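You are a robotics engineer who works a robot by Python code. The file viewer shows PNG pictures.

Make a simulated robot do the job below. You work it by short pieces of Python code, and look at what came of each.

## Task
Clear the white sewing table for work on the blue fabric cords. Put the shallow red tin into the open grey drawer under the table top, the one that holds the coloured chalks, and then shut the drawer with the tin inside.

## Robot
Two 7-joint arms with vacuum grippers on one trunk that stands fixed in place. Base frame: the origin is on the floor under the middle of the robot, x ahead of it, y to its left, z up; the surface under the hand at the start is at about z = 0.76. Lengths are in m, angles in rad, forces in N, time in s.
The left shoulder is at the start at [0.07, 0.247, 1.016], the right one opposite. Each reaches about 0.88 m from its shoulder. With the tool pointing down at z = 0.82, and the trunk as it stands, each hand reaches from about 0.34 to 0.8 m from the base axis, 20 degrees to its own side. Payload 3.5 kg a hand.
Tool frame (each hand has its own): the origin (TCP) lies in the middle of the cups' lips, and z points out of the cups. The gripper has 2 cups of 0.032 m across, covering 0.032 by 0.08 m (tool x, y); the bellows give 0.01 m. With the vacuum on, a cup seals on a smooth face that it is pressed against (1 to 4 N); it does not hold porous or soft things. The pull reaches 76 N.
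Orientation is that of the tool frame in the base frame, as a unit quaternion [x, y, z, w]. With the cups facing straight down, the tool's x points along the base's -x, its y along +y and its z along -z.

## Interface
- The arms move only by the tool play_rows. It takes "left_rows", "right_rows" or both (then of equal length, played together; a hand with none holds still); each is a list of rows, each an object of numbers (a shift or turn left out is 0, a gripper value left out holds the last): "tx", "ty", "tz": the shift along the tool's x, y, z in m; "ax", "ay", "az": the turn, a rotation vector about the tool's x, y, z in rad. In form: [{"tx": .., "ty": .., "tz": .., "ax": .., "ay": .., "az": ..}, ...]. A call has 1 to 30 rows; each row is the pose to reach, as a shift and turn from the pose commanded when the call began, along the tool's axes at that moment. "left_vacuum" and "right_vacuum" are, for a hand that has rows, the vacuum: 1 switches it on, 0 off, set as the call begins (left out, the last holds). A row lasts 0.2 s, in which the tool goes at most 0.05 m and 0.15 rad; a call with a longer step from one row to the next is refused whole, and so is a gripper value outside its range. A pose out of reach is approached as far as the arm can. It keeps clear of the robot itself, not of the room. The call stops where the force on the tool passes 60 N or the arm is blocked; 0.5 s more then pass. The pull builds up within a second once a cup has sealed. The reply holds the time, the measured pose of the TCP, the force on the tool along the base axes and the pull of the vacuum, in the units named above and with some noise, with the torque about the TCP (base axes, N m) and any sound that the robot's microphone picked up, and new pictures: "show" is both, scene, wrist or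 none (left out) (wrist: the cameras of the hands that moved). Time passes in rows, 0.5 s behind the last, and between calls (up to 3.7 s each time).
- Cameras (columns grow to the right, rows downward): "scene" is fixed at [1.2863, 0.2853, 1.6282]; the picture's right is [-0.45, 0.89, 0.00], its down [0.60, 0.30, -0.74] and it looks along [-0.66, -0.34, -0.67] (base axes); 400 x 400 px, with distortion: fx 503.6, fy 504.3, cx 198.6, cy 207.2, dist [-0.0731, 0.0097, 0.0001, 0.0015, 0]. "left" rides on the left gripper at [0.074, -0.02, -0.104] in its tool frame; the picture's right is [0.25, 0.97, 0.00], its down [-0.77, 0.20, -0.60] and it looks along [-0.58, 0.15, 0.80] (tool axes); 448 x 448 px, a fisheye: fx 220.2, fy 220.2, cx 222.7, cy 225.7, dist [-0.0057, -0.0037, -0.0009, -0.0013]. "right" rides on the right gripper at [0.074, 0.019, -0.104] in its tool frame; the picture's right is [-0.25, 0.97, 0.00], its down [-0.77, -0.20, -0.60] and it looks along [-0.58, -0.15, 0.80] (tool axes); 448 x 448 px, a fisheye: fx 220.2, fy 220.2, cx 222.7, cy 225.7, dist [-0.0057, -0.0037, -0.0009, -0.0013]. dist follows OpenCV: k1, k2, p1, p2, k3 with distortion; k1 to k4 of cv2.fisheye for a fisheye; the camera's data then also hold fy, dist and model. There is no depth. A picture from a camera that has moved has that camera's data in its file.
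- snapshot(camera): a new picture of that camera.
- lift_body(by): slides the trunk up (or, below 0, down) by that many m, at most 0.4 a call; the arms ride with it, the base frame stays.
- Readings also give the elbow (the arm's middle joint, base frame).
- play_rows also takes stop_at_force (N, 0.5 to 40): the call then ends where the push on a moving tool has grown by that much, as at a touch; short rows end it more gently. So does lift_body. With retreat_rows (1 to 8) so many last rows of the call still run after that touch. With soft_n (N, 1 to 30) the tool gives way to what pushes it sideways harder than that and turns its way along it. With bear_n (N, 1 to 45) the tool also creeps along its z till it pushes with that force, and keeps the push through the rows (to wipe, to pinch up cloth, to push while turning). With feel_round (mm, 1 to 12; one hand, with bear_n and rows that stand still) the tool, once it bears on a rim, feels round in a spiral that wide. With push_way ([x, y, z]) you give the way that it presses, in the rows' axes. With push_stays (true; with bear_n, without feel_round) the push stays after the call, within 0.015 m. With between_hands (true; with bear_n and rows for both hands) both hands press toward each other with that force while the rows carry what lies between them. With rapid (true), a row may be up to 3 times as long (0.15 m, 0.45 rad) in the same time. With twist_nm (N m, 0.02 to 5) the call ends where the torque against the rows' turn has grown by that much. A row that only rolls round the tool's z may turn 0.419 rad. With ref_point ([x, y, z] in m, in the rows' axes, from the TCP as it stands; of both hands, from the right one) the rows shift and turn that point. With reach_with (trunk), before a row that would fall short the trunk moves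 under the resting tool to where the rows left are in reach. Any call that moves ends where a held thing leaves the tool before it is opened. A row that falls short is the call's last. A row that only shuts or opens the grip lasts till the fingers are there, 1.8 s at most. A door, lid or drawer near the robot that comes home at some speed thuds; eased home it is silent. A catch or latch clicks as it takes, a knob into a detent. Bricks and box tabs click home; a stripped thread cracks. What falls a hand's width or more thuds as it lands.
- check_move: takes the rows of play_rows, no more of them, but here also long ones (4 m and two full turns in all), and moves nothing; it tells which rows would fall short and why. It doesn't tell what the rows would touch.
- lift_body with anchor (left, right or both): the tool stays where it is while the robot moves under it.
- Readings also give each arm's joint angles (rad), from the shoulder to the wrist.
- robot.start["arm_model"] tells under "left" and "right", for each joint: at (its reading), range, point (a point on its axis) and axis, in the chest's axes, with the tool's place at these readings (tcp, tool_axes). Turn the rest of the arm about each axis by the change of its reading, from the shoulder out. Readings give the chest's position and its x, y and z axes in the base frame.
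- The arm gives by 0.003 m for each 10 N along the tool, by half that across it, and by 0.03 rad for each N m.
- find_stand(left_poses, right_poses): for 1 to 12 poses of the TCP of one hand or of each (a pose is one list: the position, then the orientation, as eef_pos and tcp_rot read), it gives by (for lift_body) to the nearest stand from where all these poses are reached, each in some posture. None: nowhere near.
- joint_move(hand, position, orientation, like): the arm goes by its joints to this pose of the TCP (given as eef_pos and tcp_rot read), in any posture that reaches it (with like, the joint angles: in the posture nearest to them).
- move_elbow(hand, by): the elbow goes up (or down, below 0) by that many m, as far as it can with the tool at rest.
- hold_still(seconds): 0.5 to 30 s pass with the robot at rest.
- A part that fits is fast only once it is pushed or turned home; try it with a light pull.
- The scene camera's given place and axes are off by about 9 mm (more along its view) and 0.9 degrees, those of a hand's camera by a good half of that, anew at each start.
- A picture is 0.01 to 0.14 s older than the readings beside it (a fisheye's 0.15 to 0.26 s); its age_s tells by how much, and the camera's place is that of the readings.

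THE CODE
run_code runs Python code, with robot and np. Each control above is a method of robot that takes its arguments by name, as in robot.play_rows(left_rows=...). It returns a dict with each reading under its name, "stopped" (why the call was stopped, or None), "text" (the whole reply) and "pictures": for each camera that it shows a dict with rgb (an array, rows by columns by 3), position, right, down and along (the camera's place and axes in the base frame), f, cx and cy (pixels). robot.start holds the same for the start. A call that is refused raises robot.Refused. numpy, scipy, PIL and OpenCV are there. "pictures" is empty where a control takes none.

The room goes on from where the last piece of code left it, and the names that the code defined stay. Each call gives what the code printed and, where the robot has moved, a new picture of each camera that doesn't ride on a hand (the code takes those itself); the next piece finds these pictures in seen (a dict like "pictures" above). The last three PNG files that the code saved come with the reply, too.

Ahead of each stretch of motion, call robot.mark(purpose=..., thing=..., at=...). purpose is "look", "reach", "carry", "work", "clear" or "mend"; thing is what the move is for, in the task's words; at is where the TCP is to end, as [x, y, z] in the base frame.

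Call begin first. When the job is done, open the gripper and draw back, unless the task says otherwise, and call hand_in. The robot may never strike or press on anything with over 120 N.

Request:
begin()

```text
The code runs in /workdir/runs/start0.
time: 0.0
left_eef_pos: [0.6137, 0.1636, 0.9797]
left_tcp_rot: [0.0, 1.0, 0.0, 0.0]
left_force: [0.4, -0.7, 0.0]
left_moment: [-0.03, 0.0, 0.0]
left_pull: 0.1
left_joint angles: [2.515, -0.082, 0.14, 1.389, 0.035, -1.121, 0.129]
left_elbow: [0.304, 0.2143, 1.2857]
right_eef_pos: [0.4903, -0.4035, 1.0055]
right_tcp_rot: [0.0, 1.0, 0.0, 0.0]
right_force: [-0.8, 0.2, 0.3]
right_moment: [-0.05, -0.01, -0.01]
right_pull: 0.1
right_joint angles: [2.843, 0.19, -0.23, 1.778, 0.209, -1.018, -0.456]
right_elbow: [0.2018, -0.3218, 1.3412]
trunk travel left (down, up): [-0.512, 0.328]
chest position: [0.0, 0.0003, 1.0159]
chest axes: [[1.0, 0.0002, -0.0002], [-0.0002, 1.0, 0.0001], [0.0002, -0.0001, 1.0]]
at 0 s; pictures: scene
```

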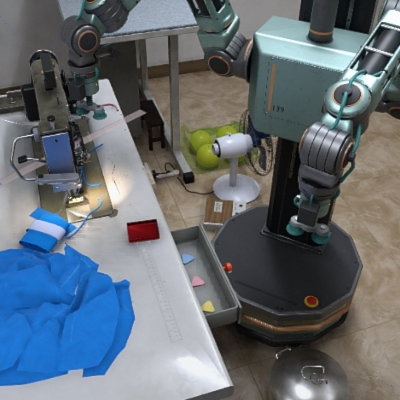

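```python
from PIL import Image
import cv2
print(robot.start.keys())
print(robot.start['arm_model'])
P={}
for c in ['scene','left','right']:
    r=robot.snapshot(camera=c)
    p=r['pictures'][c]; P[c]=p
    print(c,{k:v for k,v in p.items() if k!='rgb'})
    Image.fromarray(p['rgb']).resize((1000,1000),Image.LANCZOS).save(f'{c}0.png')
```

```text
dict_keys(['stopped', 'text', 'time', 'left_eef_pos', 'left_tcp_rot', 'left_force', 'left_moment', 'left_pull', 'left_joint angles', 'left_elbow', 'right_eef_pos', 'right_tcp_rot', 'right_force', 'right_moment', 'right_pull', 'right_joint angles', 'right_elbow', 'trunk travel left (down, up)', 'chest position', 'chest axes', 'pictures', 'arm_model'])
{'left': {'at': [2.51537, -0.08255, 0.13875, 1.38946, 0.03438, -1.1212, 0.12985], 'range': [[-1.15192, 2.96706], [-0.40143, 2.56563], [-2.56563, 2.56563], [0.03491, 2.51327], [-1.46608, 1.46608], [-2.00713, 2.00713], [-3.00197, 3.00197]], 'point': [[0.0698, 0.1743, 0.0001], [0.0698, 0.2468, 0.0001], [0.1324, 0.238, 0.0866], [0.3032, 0.2131, 0.2702], [0.544, 0.1728, 0.187], [0.6134, 0.1637, 0.1533], [0.6134, 0.1637, 0.0983]], 'axis': [[0.0, -1.0, 0.0001], [-0.8103, 0.0001, 0.586], [-0.584, 0.0824, -0.8076], [0.1599, 0.987, -0.015], [0.4308, -0.0562, 0.9007], [-0.1294, -0.9916, 0.0001], [-0.0001, 0.0001, 1.0]], 'slides': [False, False, False, False, False, False, False], 'tcp': [0.6134, 0.1637, -0.0367], 'tool_axes': [[-1.0, -0.0002, -0.0001], [-0.0002, 1.0, -0.0001], [0.0001, -0.0001, -1.0]]}, 'right': {'at': [2.84366, 0.19007, -0.22969, 1.77849, 0.20926, -1.01823, -0.45588], 'range': [[-1.15192, 2.96706], [-0.40143, 2.56563], [-2.56563, 2.56563], [0.03491, 2.51327], [-1.46608, 1.46608], [-2.00713, 2.00713], [-3.00197, 3.00197]], 'point': [[0.0698, -0.1741, 0.0001], [0.0698, -0.2466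, 0.0001], [0.1007, -0.2669, 0.1007], [0.2013, -0.3211, 0.3253], [0.4308, -0.3743, 0.2203], [0.4902, -0.4034, 0.1796], [0.4902, -0.4034, 0.1246]], 'axis': [[0.0, -1.0, 0.0001], [0.956, 0.0, -0.2933], [0.2881, -0.1889, 0.9388], [0.2717, 0.9562, 0.1091], [-0.4713, 0.231, -0.8512], [-0.4401, -0.8979, 0.0], [0.0001, -0.0001, -1.0]], 'slides': [False, False, False, False, False, False, False], 'tcp': [0.4902, -0.4034, -0.0104], 'tool_axes': [[-1.0, -0.0002, -0.0001], [-0.0002, 1.0, -0.0001], [0.0001, -0.0001, -1.0]]}}
scene {'position': array([1.2863, 0.2853, 1.6282]), 'right': array([-0.4548,  0.8906,  0.    ]), 'down': array([ 0.5957,  0.3042, -0.7433]), 'along': array([-0.662 , -0.3381, -0.6689]), 'f': 503.6, 'cx': 198.6, 'cy': 207.2, 'fy': 504.3, 'dist': array([-0.0731,  0.0097,  0.0001,  0.0015,  0.    ]), 'model': 'radial', 'age_s': 0.095}
left {'position': array([0.539 , 0.1447, 1.0827]), 'right': array([-2.532e-01,  9.674e-01, -4.000e-04]), 'down': array([0.771, 0.202, 0.604]), 'along': array([ 0.5844,  0.1527, -0.7971]), 'f': 220.2, 'cx': 222.7, 'cy': 225.7, 'fy': 220.2, 'dist': array([-0.0057, -0.0037, -0.0009, -0.0013]), 'model': 'fisheye', 'age_s': 0.192}
right {'position': array([ 0.4174, -0.3845,  1.1088]), 'right': array([ 0.2521,  0.9677, -0.001 ]), 'down': array([ 0.7705, -0.2   ,  0.6052]), 'along': array([ 0.5855, -0.1534, -0.796 ]), 'f': 220.2, 'cx': 222.7, 'cy': 225.7, 'fy': 220.2, 'dist': array([-0.0057, -0.0037, -0.0009, -0.0013]), 'model': 'fisheye', 'age_s': 0.215}
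at 0 s; pictures: scene0.png, left0.png, right0.png
```

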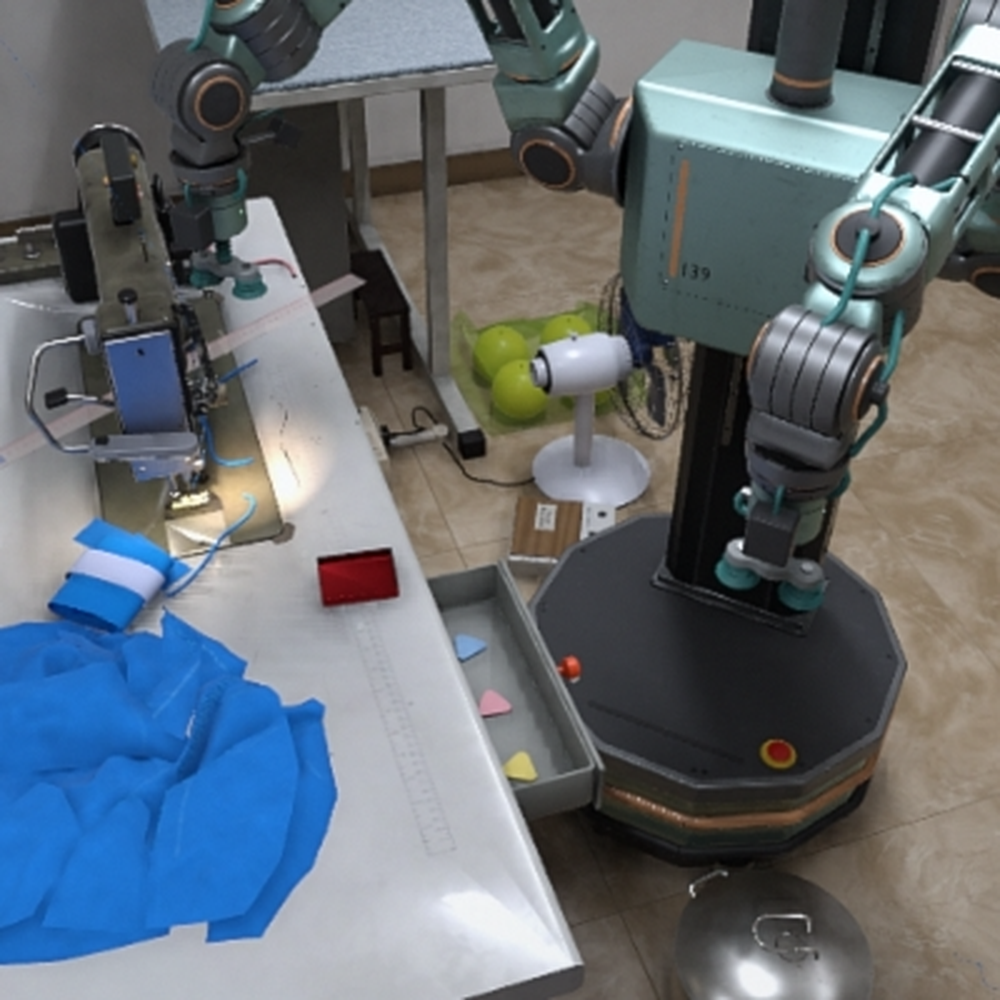

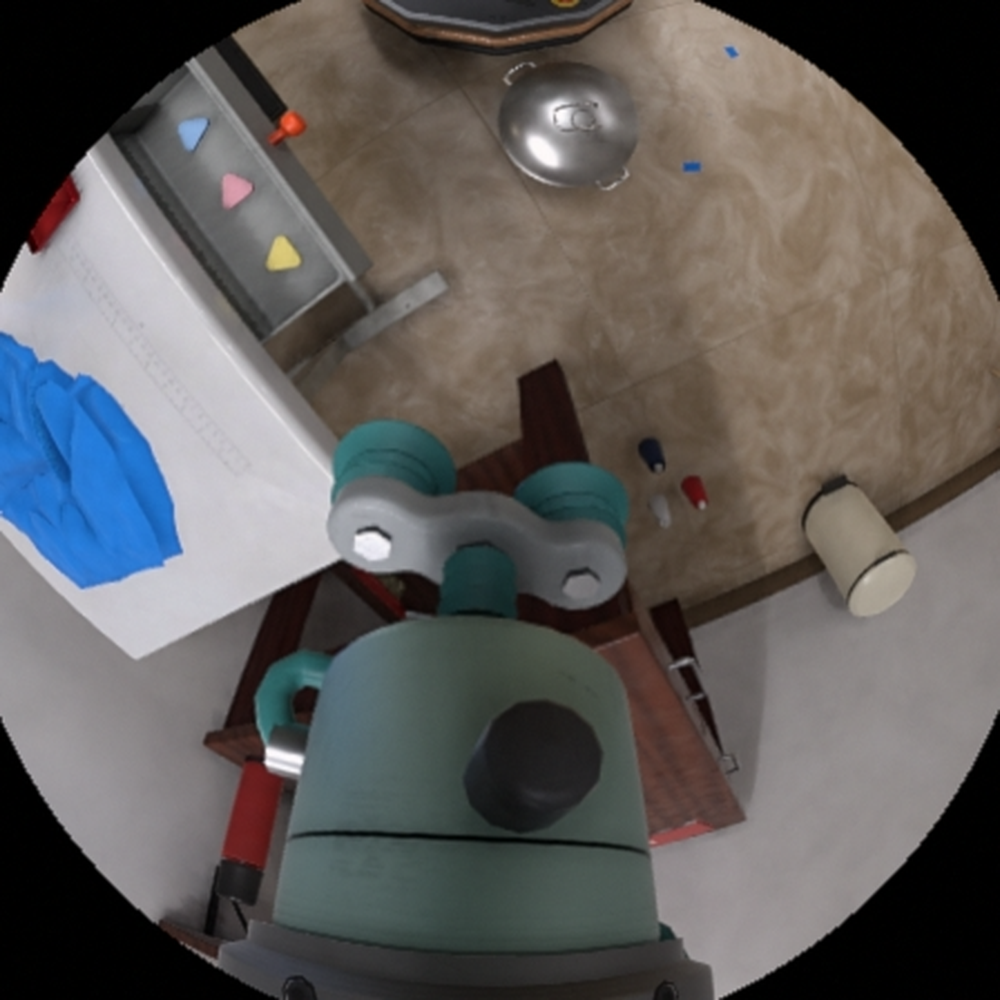

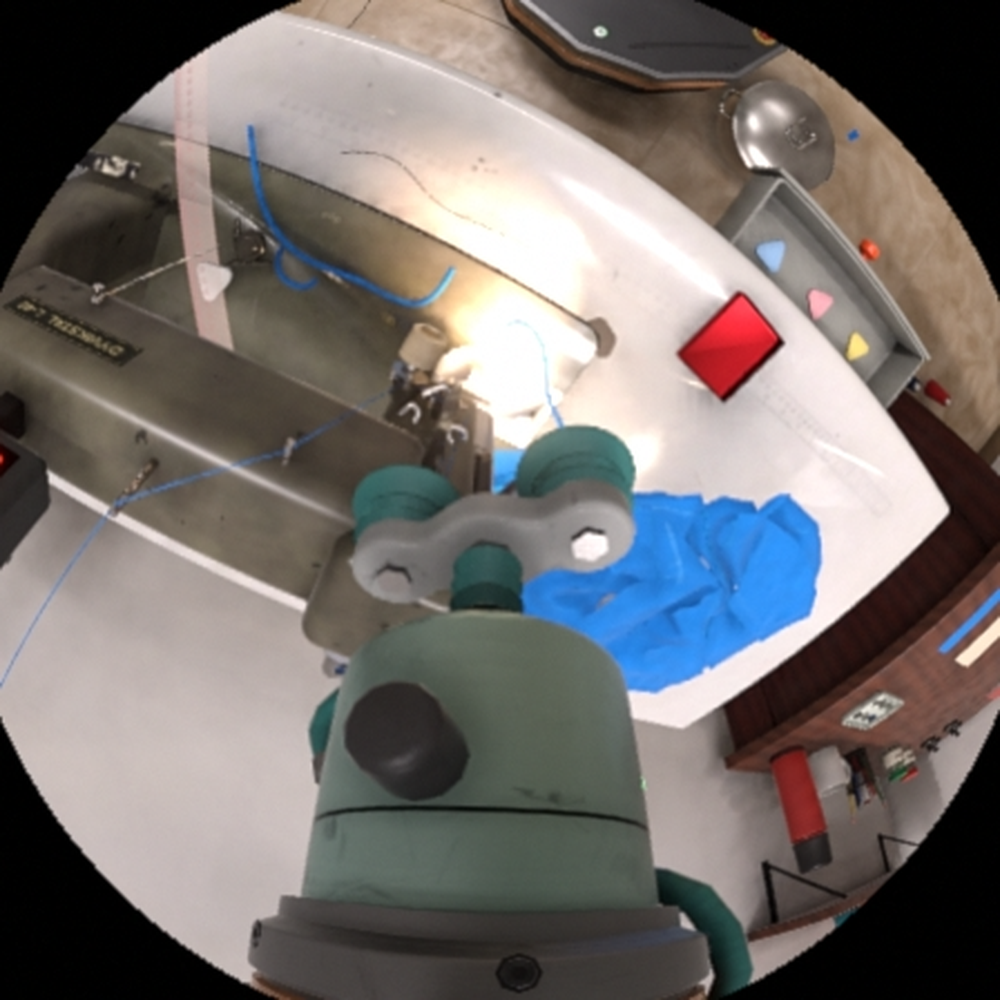

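```python
def crop(p,x0,y0,x1,y1,name,s=None,grid=10,gam=1.0):
    from PIL import ImageDraw
    im=p['rgb'] if isinstance(p,dict) else p
    if s is None: s=int(1000/max(x1-x0,y1-y0))
    a=im[y0:y1,x0:x1]
    if gam!=1: a=(255*(a/255.)**gam)
    I=Image.fromarray(a.astype(np.uint8)).resize(((x1-x0)*s,(y1-y0)*s),Image.BICUBIC)
    d=ImageDraw.Draw(I)
    for x in range((x0//grid+1)*grid,x1,grid):
        X=(x-x0+.5)*s; d.line([(X,0),(X,8)],fill=(255,255,0)); d.text((X+2,8),str(x),fill=(255,255,0))
        for y in range((y0//grid+1)*grid,y1,grid):
            Y=(y-y0+.5)*s; d.ellipse([X-1,Y-1,X+1,Y+1],fill=(0,255,0))
    for y in range((y0//grid+1)*grid,y1,grid):
        Y=(y-y0+.5)*s; d.line([(0,Y),(8,Y)],fill=(255,255,0)); d.text((10,Y-5),str(y),fill=(255,255,0))
    I.save(name); return s
def avg(c,n=6):
    ps=[robot.snapshot(camera=c)['pictures'][c] for i in range(n)]
    p=dict(ps[-1]); p['rgb']=np.mean([q['rgb'].astype(float) for q in ps],0).round().astype(np.uint8)
    for k in ['position','right','down','along']: p[k]=np.mean([q[k] for q in ps],0)
    return p
for c in P: P[c]=avg(c)
print(crop(P['scene'],115,205,255,345,'a.png'))
print(crop(P['right'],295,65,425,195,'b.png'))
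print(crop(P['left'],0,10,180,190,'c.png'))
```

```text
7
7
5
at 0 s; pictures: a.png, b.png, c.png
```

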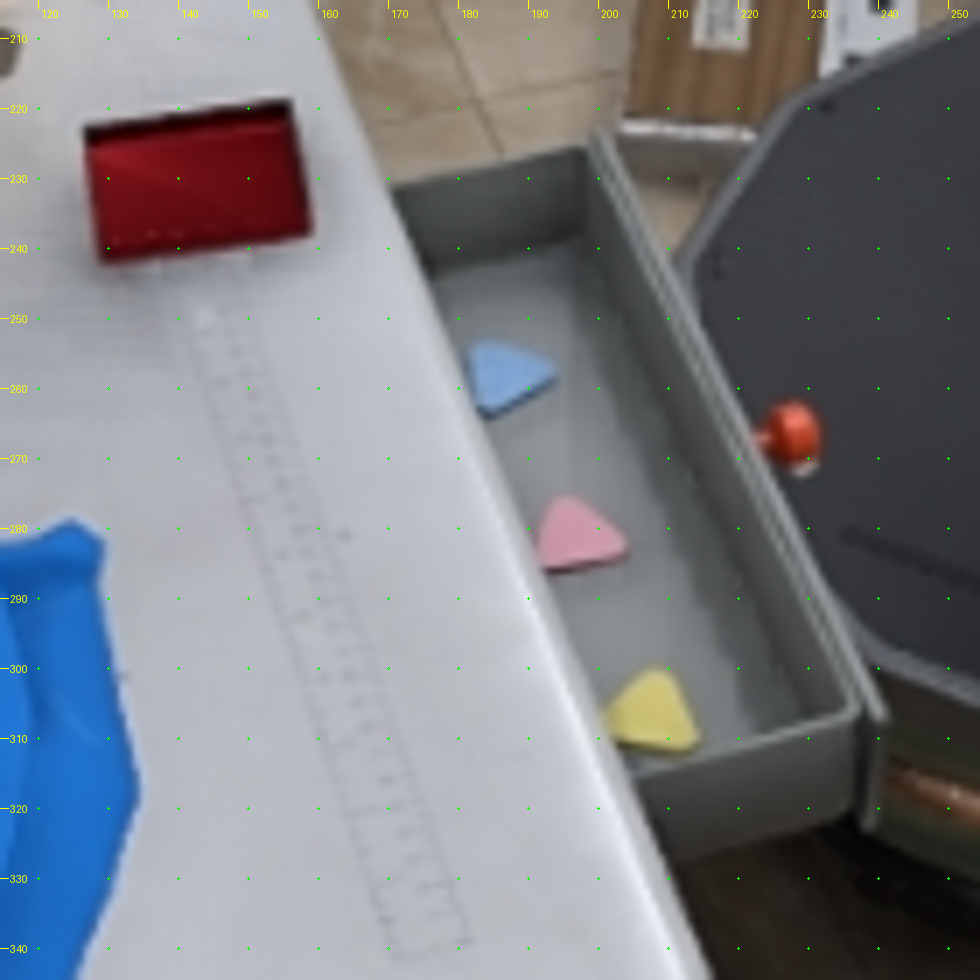

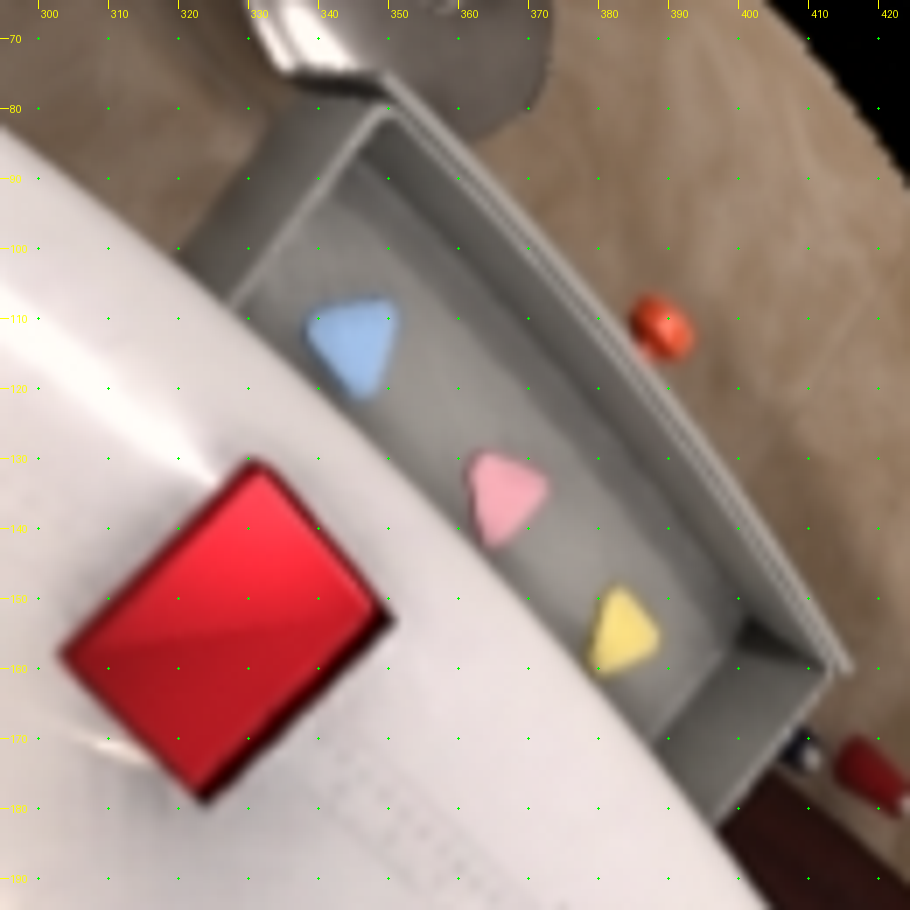

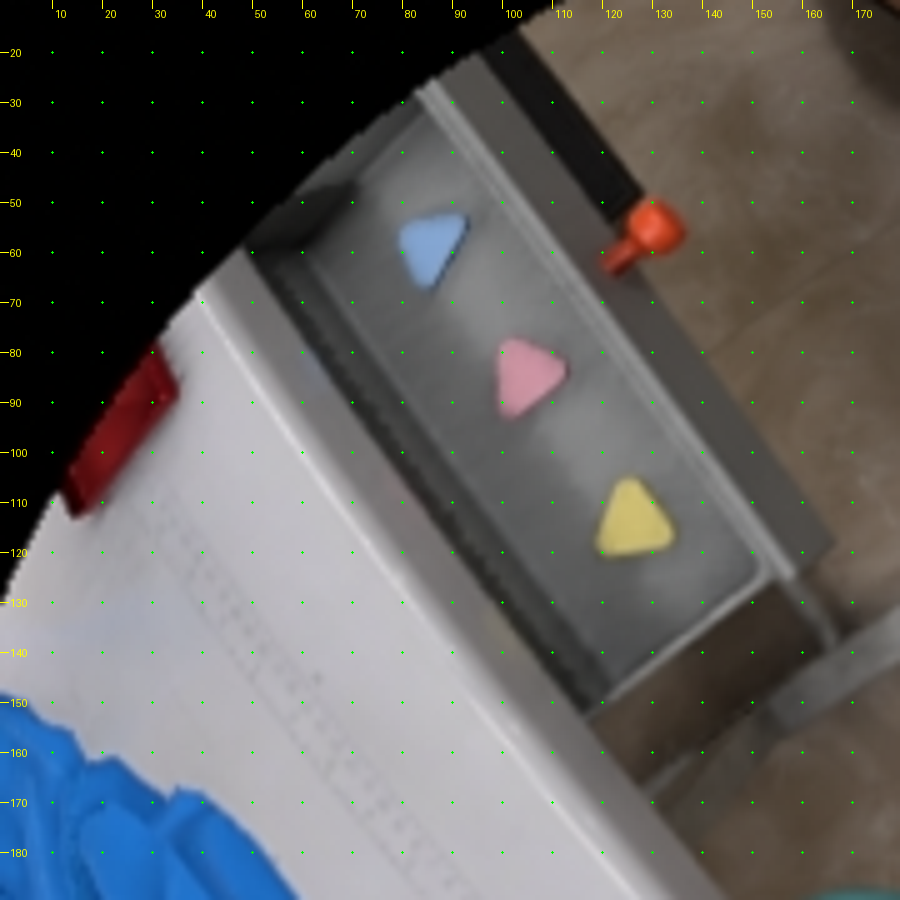

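```python
from scipy.spatial.transform import Rotation as Rot
np.set_printoptions(precision=4,suppress=True)
def K(p): return np.array([[p['f'],0,p['cx']],[0,p.get('fy',p['f']),p['cy']],[0,0,1.]])
def Rm(p):
    M=np.array([p['right'],p['down'],p['along']],float).T
    u,s,vt=np.linalg.svd(M); return u@vt
def ray(p,uv):
    pts=np.array(uv,float).reshape(1,1,2)
    if p['model']=='fisheye': n=cv2.fisheye.undistortPoints(pts,K(p),np.array(p['dist'],float))
    else: n=cv2.undistortPoints(pts,K(p),np.array(p['dist'],float))
    d=Rm(p)@np.array([*n.ravel(),1]); return np.array(p['position'],float),d/np.linalg.norm(d)
def proj(p,X):
    X=np.array(X,float).reshape(-1,3); c=(X-p['position'])@Rm(p)
    if p['model']=='fisheye':
        r=np.hypot(c[:,0],c[:,1]); th=np.arctan2(r,c[:,2]); k=p['dist']
        td=th*(1+k[0]*th**2+k[1]*th**4+k[2]*th**6+k[3]*th**8)
        return np.c_[p['cx']+p['f']*td*c[:,0]/r,p['cy']+p['fy']*td*c[:,1]/r]
    return cv2.projectPoints(c,np.zeros(3),np.zeros(3),K(p),np.array(p['dist'],float))[0].reshape(-1,2)
def onz(p,uv,z):
    o,d=ray(p,uv); return o+d*(z-o[2])/d[2]
def tri(obs):
    A=np.zeros((3,3));b=np.zeros(3);rs=[ray(p,uv) for p,uv in obs]
    for o,d in rs:
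        M=np.eye(3)-np.outer(d,d);A+=M;b+=M@o
    X=np.linalg.solve(A,b)
    return X,np.array([np.linalg.norm(np.cross(X-o,d)) for o,d in rs])
S=lambda x,y:(115+x/7-.5,205+y/7-.5)
Rr=lambda x,y:(295+x/7-.5,65+y/7-.5)
L=lambda x,y:(x/5-.5,10+y/5-.5)
pts={'blue':dict(scene=S(505,375),right=Rr(355,340),left=L(432,245)),
'pink':dict(scene=S(578,538),right=Rr(503,495),left=L(526,375)),
'yellow':dict(scene=S(655,715),right=Rr(622,633),left=L(633,524)),
'knob':dict(scene=S(795,433),right=Rr(663,328),left=L(655,228)),
'dr_in_far':dict(scene=S(590,148),right=Rr(385,112)),
'dr_in_near':dict(scene=S(856,710),right=Rr(832,668),left=L(770,572)),
'fr_near_top':dict(scene=S(882,718),right=Rr(848,671),left=L(790,578)),
'fr_far_top':dict(scene=S(600,132),right=Rr(385,75)),
'tinA':dict(scene=S(291,100),right=Rr(256,458)),
'tinB':dict(scene=S(84,128),right=Rr(57,655)),
'tinC':dict(scene=S(100,240),right=Rr(205,805)),
'tinD':dict(scene=S(312,212),right=Rr(397,622)),
'tablecorner':dict(scene=(582/2.5-.5,965/2.5-.5),right=(948*.448-.5,512*.448-.5)),
}
for k,v in pts.items():
    print(k,*tri([(P[c],uv) for c,uv in v.items()]))
    if len(v)==3: print('    LR',*tri([(P[c],v[c]) for c in ['left','right']]))
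for uv in [S(325,0),S(430,270),S(625,770),S(715,975),(582/2.5,965/2.5),(272/2.5,200/2.5)]: print('edge',onz(P['scene'],uv,.76))
for uv in [Rr(0,128),Rr(228,303),Rr(655,745),Rr(770,908)]: print('edgeR',onz(P['right'],uv,.76))
for uv in [L(200,293),L(640,897)]: print('edgeL',onz(P['left'],uv,.76))
crop(P['scene'],120,210,165,250,'a.png',grid=5,gam=.6);crop(P['right'],298,125,358,185,'b.png',grid=5,gam=.7);crop(P['left'],0,70,50,120,'c.png',grid=5,gam=.6)
```

```text
blue [ 0.5173 -0.1404  0.6624] [0.0017 0.0011 0.0016]
    LR [ 0.5166 -0.1396  0.6635] [0.0009 0.0009]
pink [ 0.5739 -0.0829  0.6621] [0.0012 0.0009 0.0018]
    LR [ 0.5732 -0.0832  0.6637] [0.001 0.001]
yellow [ 0.6311 -0.0252  0.6623] [0.0013 0.0003 0.0015]
    LR [ 0.6305 -0.0261  0.6639] [0.0002 0.0002]
knob [ 0.5126 -0.0275  0.6847] [0.0014 0.0007 0.0016]
    LR [ 0.512  -0.0279  0.6863] [0.0006 0.0006]
dr_in_far [ 0.4412 -0.1463  0.709 ] [0.0006 0.0006]
dr_in_near [0.6317 0.0469 0.709 ] [0.0009 0.0005 0.0011]
    LR [0.631  0.0463 0.7103] [0.0002 0.0002]
fr_near_top [0.6324 0.0553 0.7107] [0.0014 0.0006 0.0015]
    LR [0.6318 0.0541 0.7121] [0.0005 0.0005]
fr_far_top [ 0.4313 -0.146   0.7097] [0.0006 0.0006]
tinA [ 0.5209 -0.2258  0.7665] [0.0009 0.0009]
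tinB [ 0.5649 -0.2835  0.7654] [0.0004 0.0004]
tinC [ 0.6119 -0.2465  0.7687] [0.0001 0.0001]
tinD [ 0.5682 -0.1886  0.7695] [0.0003 0.0003]
tablecorner [0.8389 0.125  0.7541] [0.0024 0.0024]
edge [ 0.4622 -0.2453  0.76  ]
edge [ 0.5657 -0.1436  0.76  ]
edge [0.7203 0.0083 0.76  ]
edge [0.772  0.0628 0.76  ]
edge [0.8406 0.129  0.76  ]
edge [-0.0371 -0.7558  0.76  ]
edgeR [ 0.4368 -0.2769  0.76  ]
edgeR [ 0.4839 -0.2272  0.76  ]
edgeR [ 0.6224 -0.086   0.76  ]
edgeR [ 0.6912 -0.0193  0.76  ]
edgeL [ 0.5282 -0.1816  0.76  ]
edgeL [0.7397 0.0252 0.76  ]
at 0 s; pictures: a.png, b.png, c.png
```

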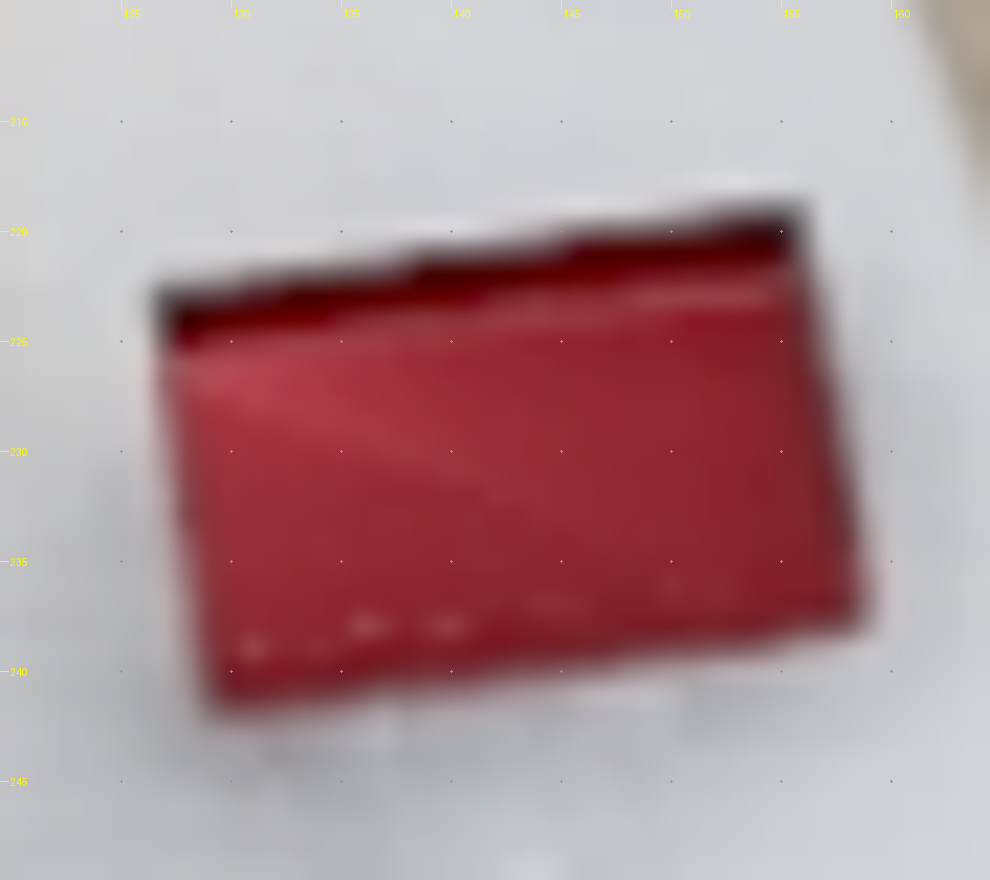

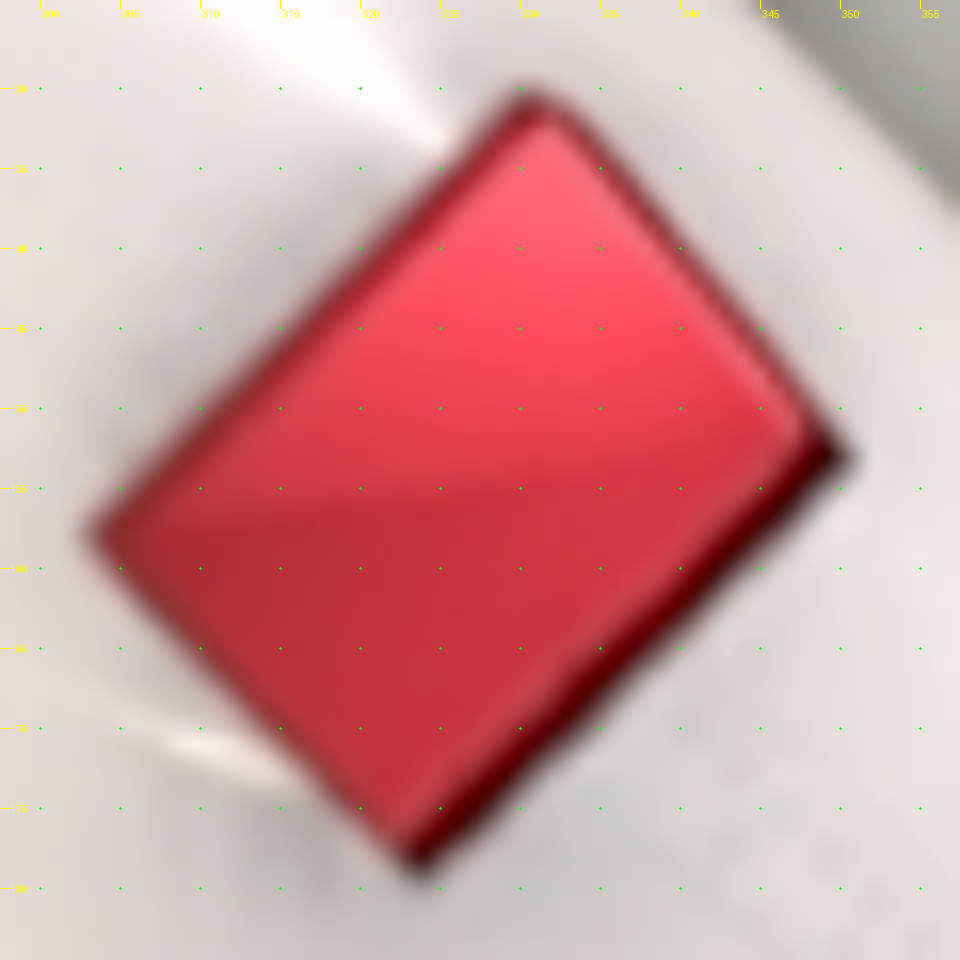

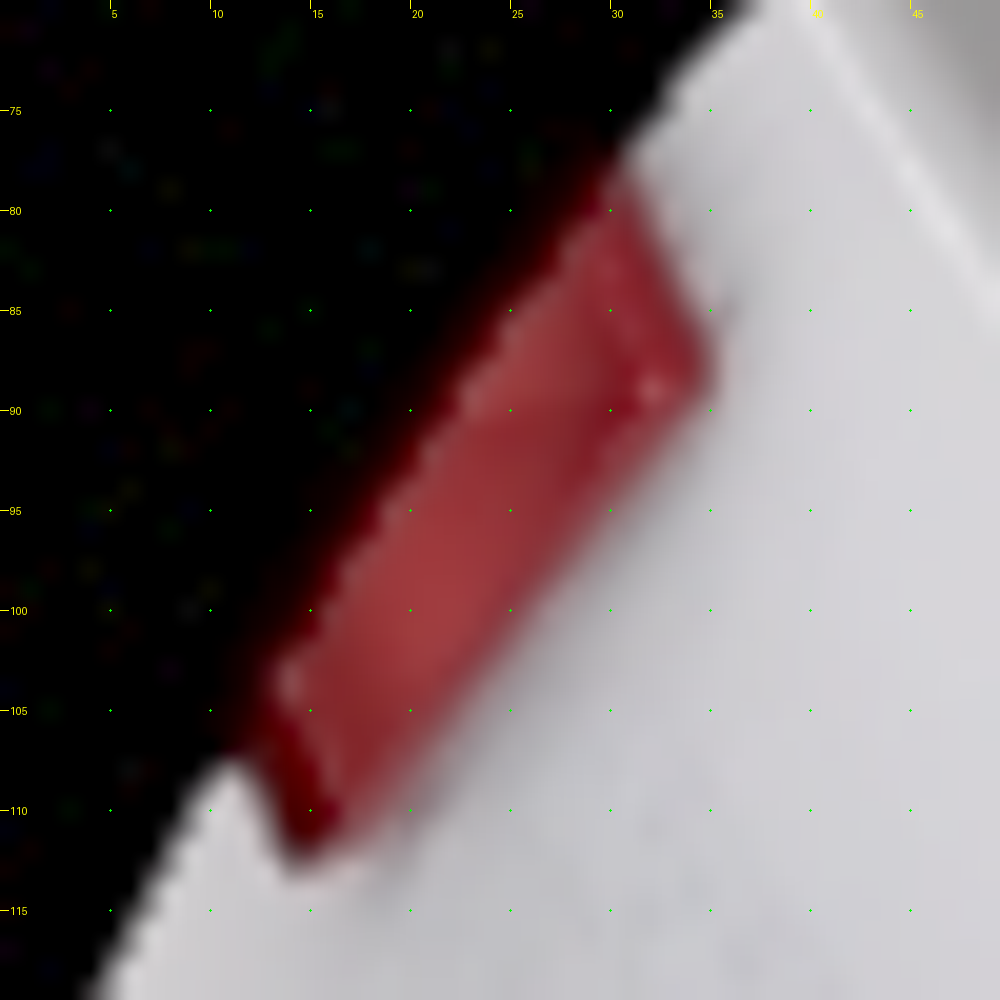

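```python
ang=np.arctan2(0.0469+0.1463,0.6317-0.4412); print(np.degrees(ang))
ang=np.radians(45.2)
U=np.array([np.cos(ang),np.sin(ang),0]);V=np.array([np.sin(ang),-np.cos(ang),0]);Z=np.array([0,0,1.])
B=np.array([U,V,Z])
uvz=lambda X:B@np.array(X)
W=lambda u,v,z:u*U+v*V+z*Z
for k,v in pts.items(): print(k,uvz(tri([(P[c],uv) for c,uv in v.items()])[0]))
for n,q in dict(back1=L(305,262),back2=L(612,680),fl1=L(360,190)).items(): print(n,uvz(onz(P['left'],q,.657)))
for n,q in dict(t1=L(200,293),t2=L(640,897)).items(): print(n,uvz(onz(P['left'],q,.757)))
def ortho(p,z,u0,u1,v0,v1,name,res=0.0004,gam=.8):
    from PIL import ImageDraw
    us=np.arange(u0,u1,res);vs=np.arange(v0,v1,res)
    uu,vv=np.meshgrid(us,vs)
    X=uu[...,None]*U+vv[...,None]*V+z*Z
    m=proj(p,X.reshape(-1,3)).reshape(*uu.shape,2).astype(np.float32)
    a=cv2.remap(p['rgb'],m[...,0],m[...,1],cv2.INTER_CUBIC)
    a=(255*(a/255.)**gam).astype(np.uint8)
    I=Image.fromarray(a);d=ImageDraw.Draw(I)
    st=0.02 if (u1-u0)>.2 else 0.01
    for u in np.arange(np.ceil(u0/st)*st,u1,st):
        d.text(((u-u0)/res,2),f'{u:.2f}',fill=(255,255,0))
        for v in np.arange(np.ceil(v0/st)*st,v1,st):
            x,y=(u-u0)/res,(v-v0)/res; d.ellipse([x-1,y-1,x+1,y+1],fill=(0,255,0))
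    for v in np.arange(np.ceil(v0/st)*st,v1,st): d.text((2,(v-v0)/res),f'{v:.2f}',fill=(255,255,0))
    I.save(name); return a
for c,n in zip(P,'abc'): ortho(P[c],.660,.16,.54,.36,.64,n+'.png')
```

```text
45.40316927656682
blue [0.2649 0.466  0.6624]
pink [0.3456 0.4656 0.6621]
yellow [0.4268 0.4656 0.6623]
knob [0.3417 0.3831 0.6847]
dr_in_far [0.2071 0.4162 0.709 ]
dr_in_near [0.4784 0.4152 0.709 ]
fr_near_top [0.4848 0.4097 0.7107]
fr_far_top [0.2003 0.4089 0.7097]
tinA [0.2068 0.5287 0.7665]
tinB [0.1969 0.6007 0.7654]
tinC [0.2563 0.6079 0.7687]
tinD [0.2665 0.536  0.7695]
tablecorner [0.6799 0.5072 0.7541]
back1 [0.2116 0.5192 0.657 ]
back2 [0.4711 0.5194 0.657 ]
fl1 [0.2079 0.4787 0.657 ]
t1 [0.2411 0.5049 0.757 ]
t2 [0.5396 0.5093 0.757 ]
at 0 s; pictures: a.png, b.png, c.png
```

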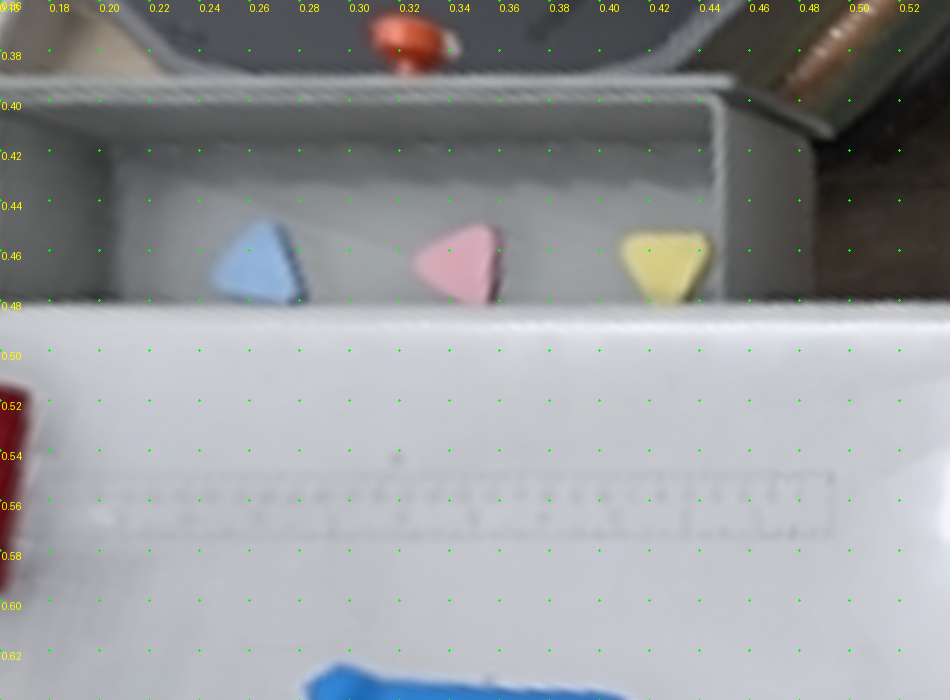

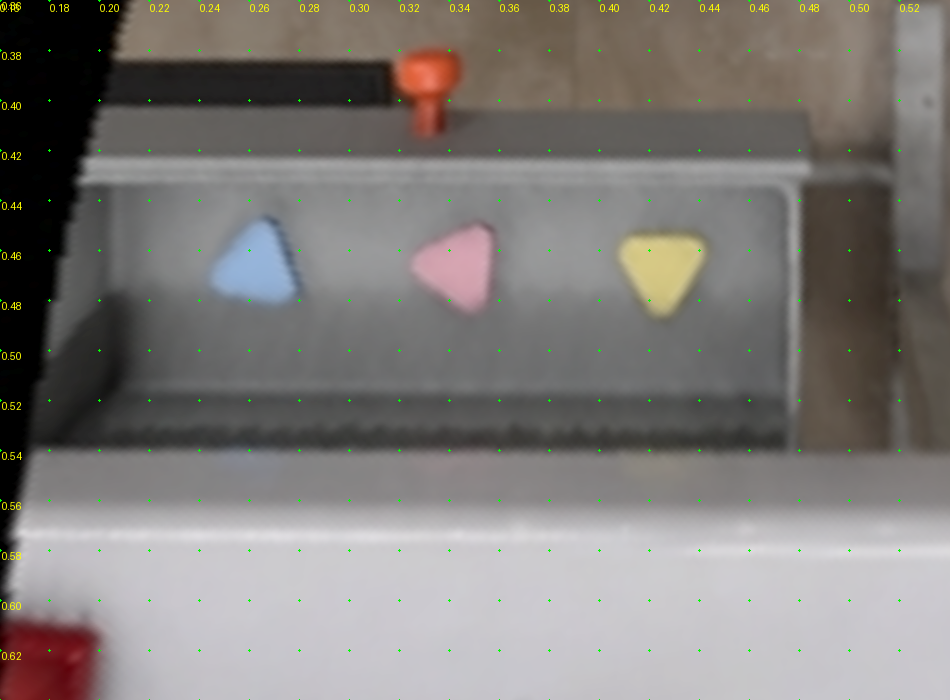

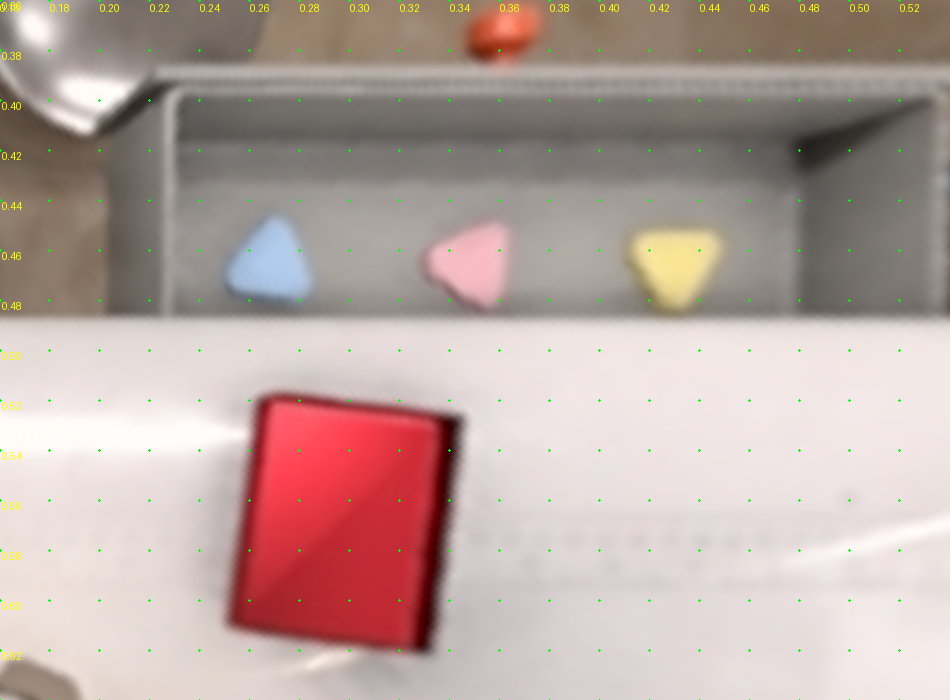

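```python
crop(P['scene'],275,140,365,255,'a.png',grid=10,gam=.7);crop(P['scene'],50,30,135,130,'b.png',grid=10,gam=.7)
for h in ['left','right']:
    t=np.array(robot.start[h+'_eef_pos'])
    print(h,[ (dz,proj(P['scene'],t+[0,0,dz])[0].round(1).tolist()) for dz in [0,.02,.04,.06,.08,.1,.12,.14]])
    print(proj(P['scene'],[t+[0,.024,0],t+[0,-.024,0]]))
crop(P['left'],80,170,340,448,'c.png',grid=20,gam=.8)
```

```text
left [(0, [306.4, 231.4]), (0.02, [308.0, 223.6]), (0.04, [309.7, 215.4]), (0.06, [311.3, 207.1]), (0.08, [313.1, 198.4]), (0.1, [314.8, 189.5]), (0.12, [316.7, 180.4]), (0.14, [318.5, 170.9])]
[[319.0657 235.6556]
 [293.9832 227.2841]]
right [(0, [91.7, 113.1]), (0.02, [90.6, 105.7]), (0.04, [89.4, 98.1]), (0.06, [88.2, 90.3]), (0.08, [86.9, 82.4]), (0.1, [85.7, 74.3]), (0.12, [84.4, 66.0]), (0.14, [83.1, 57.5])]
[[100.0758 115.5544]
 [ 83.532  110.7649]]
at 0 s; pictures: a.png, b.png, c.png
```

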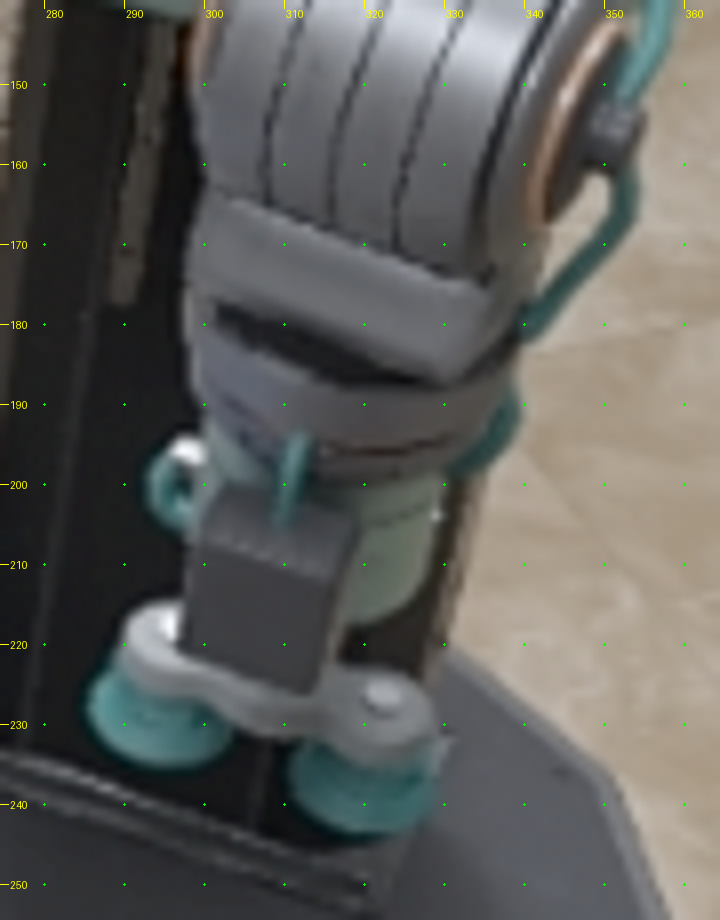

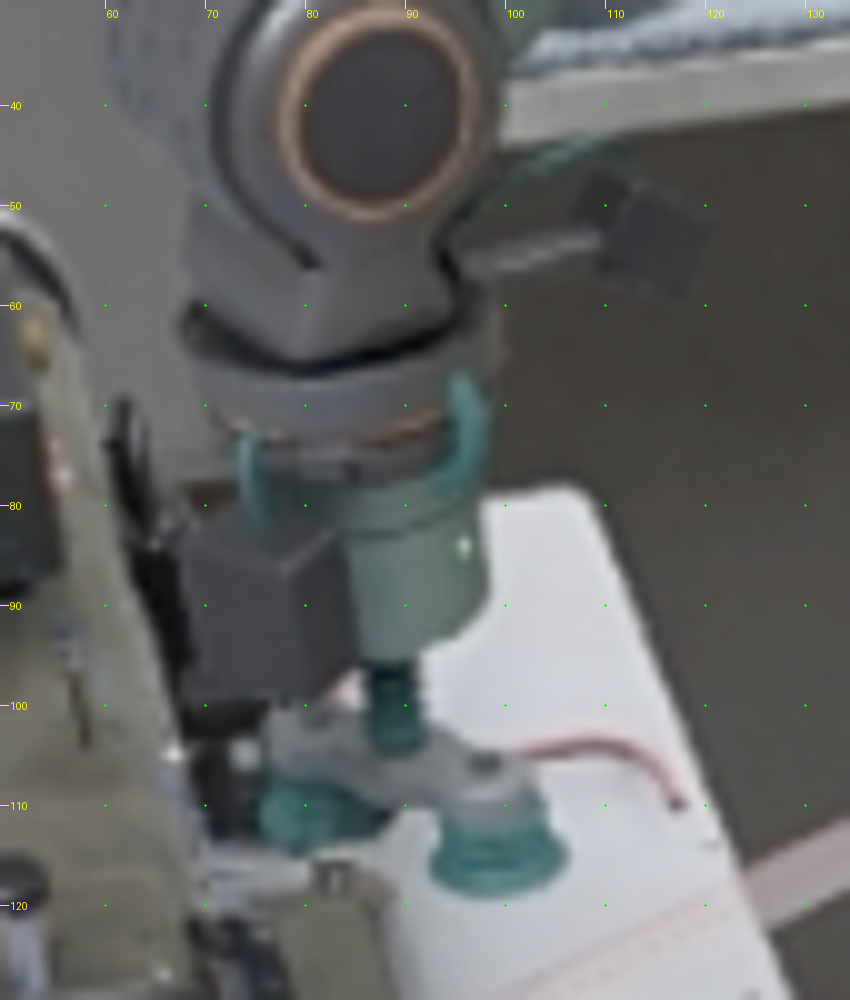

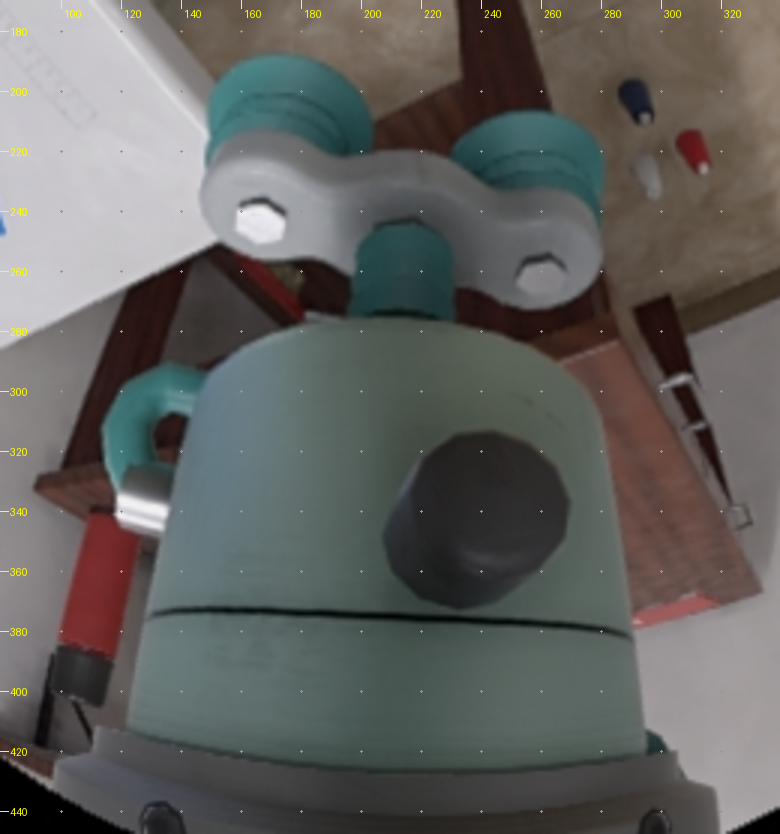

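```python
def shifted(p,t):
    q=dict(p);q['position']=np.array(p['position'])-t;return q
sl=shifted(P['scene'],np.array(robot.start['left_eef_pos']));sr=shifted(P['scene'],np.array(robot.start['right_eef_pos']))
for n,a,b in [('boxbot',(313.3,226),(78.5,100)),('boxtop',(315,211.5),(77.8,87)),('bolt',(322,226.3),(98.3,105.5)),('cup',(319.5,237),(99.3,115))]:
    print(n,*tri([(sl,a),(sr,b)]))
ortho(P['scene'],.767,.17,.30,.49,.63,'a.png',res=.00016);_=ortho(P['right'],.767,.17,.30,.49,.63,'b.png',res=.00016)
crop(P['scene'],0,30,170,260,'c.png',grid=20,gam=.7)
```

```text
boxbot [0.0578 0.0195 0.071 ] [0.0011 0.0011]
boxtop [0.0504 0.0163 0.0972] [0.0001 0.0001]
bolt [0.0042 0.0262 0.029 ] [0.0006 0.0006]
cup [0.0064 0.0265 0.0047] [0.001 0.001]
at 0 s; pictures: a.png, b.png, c.png
```

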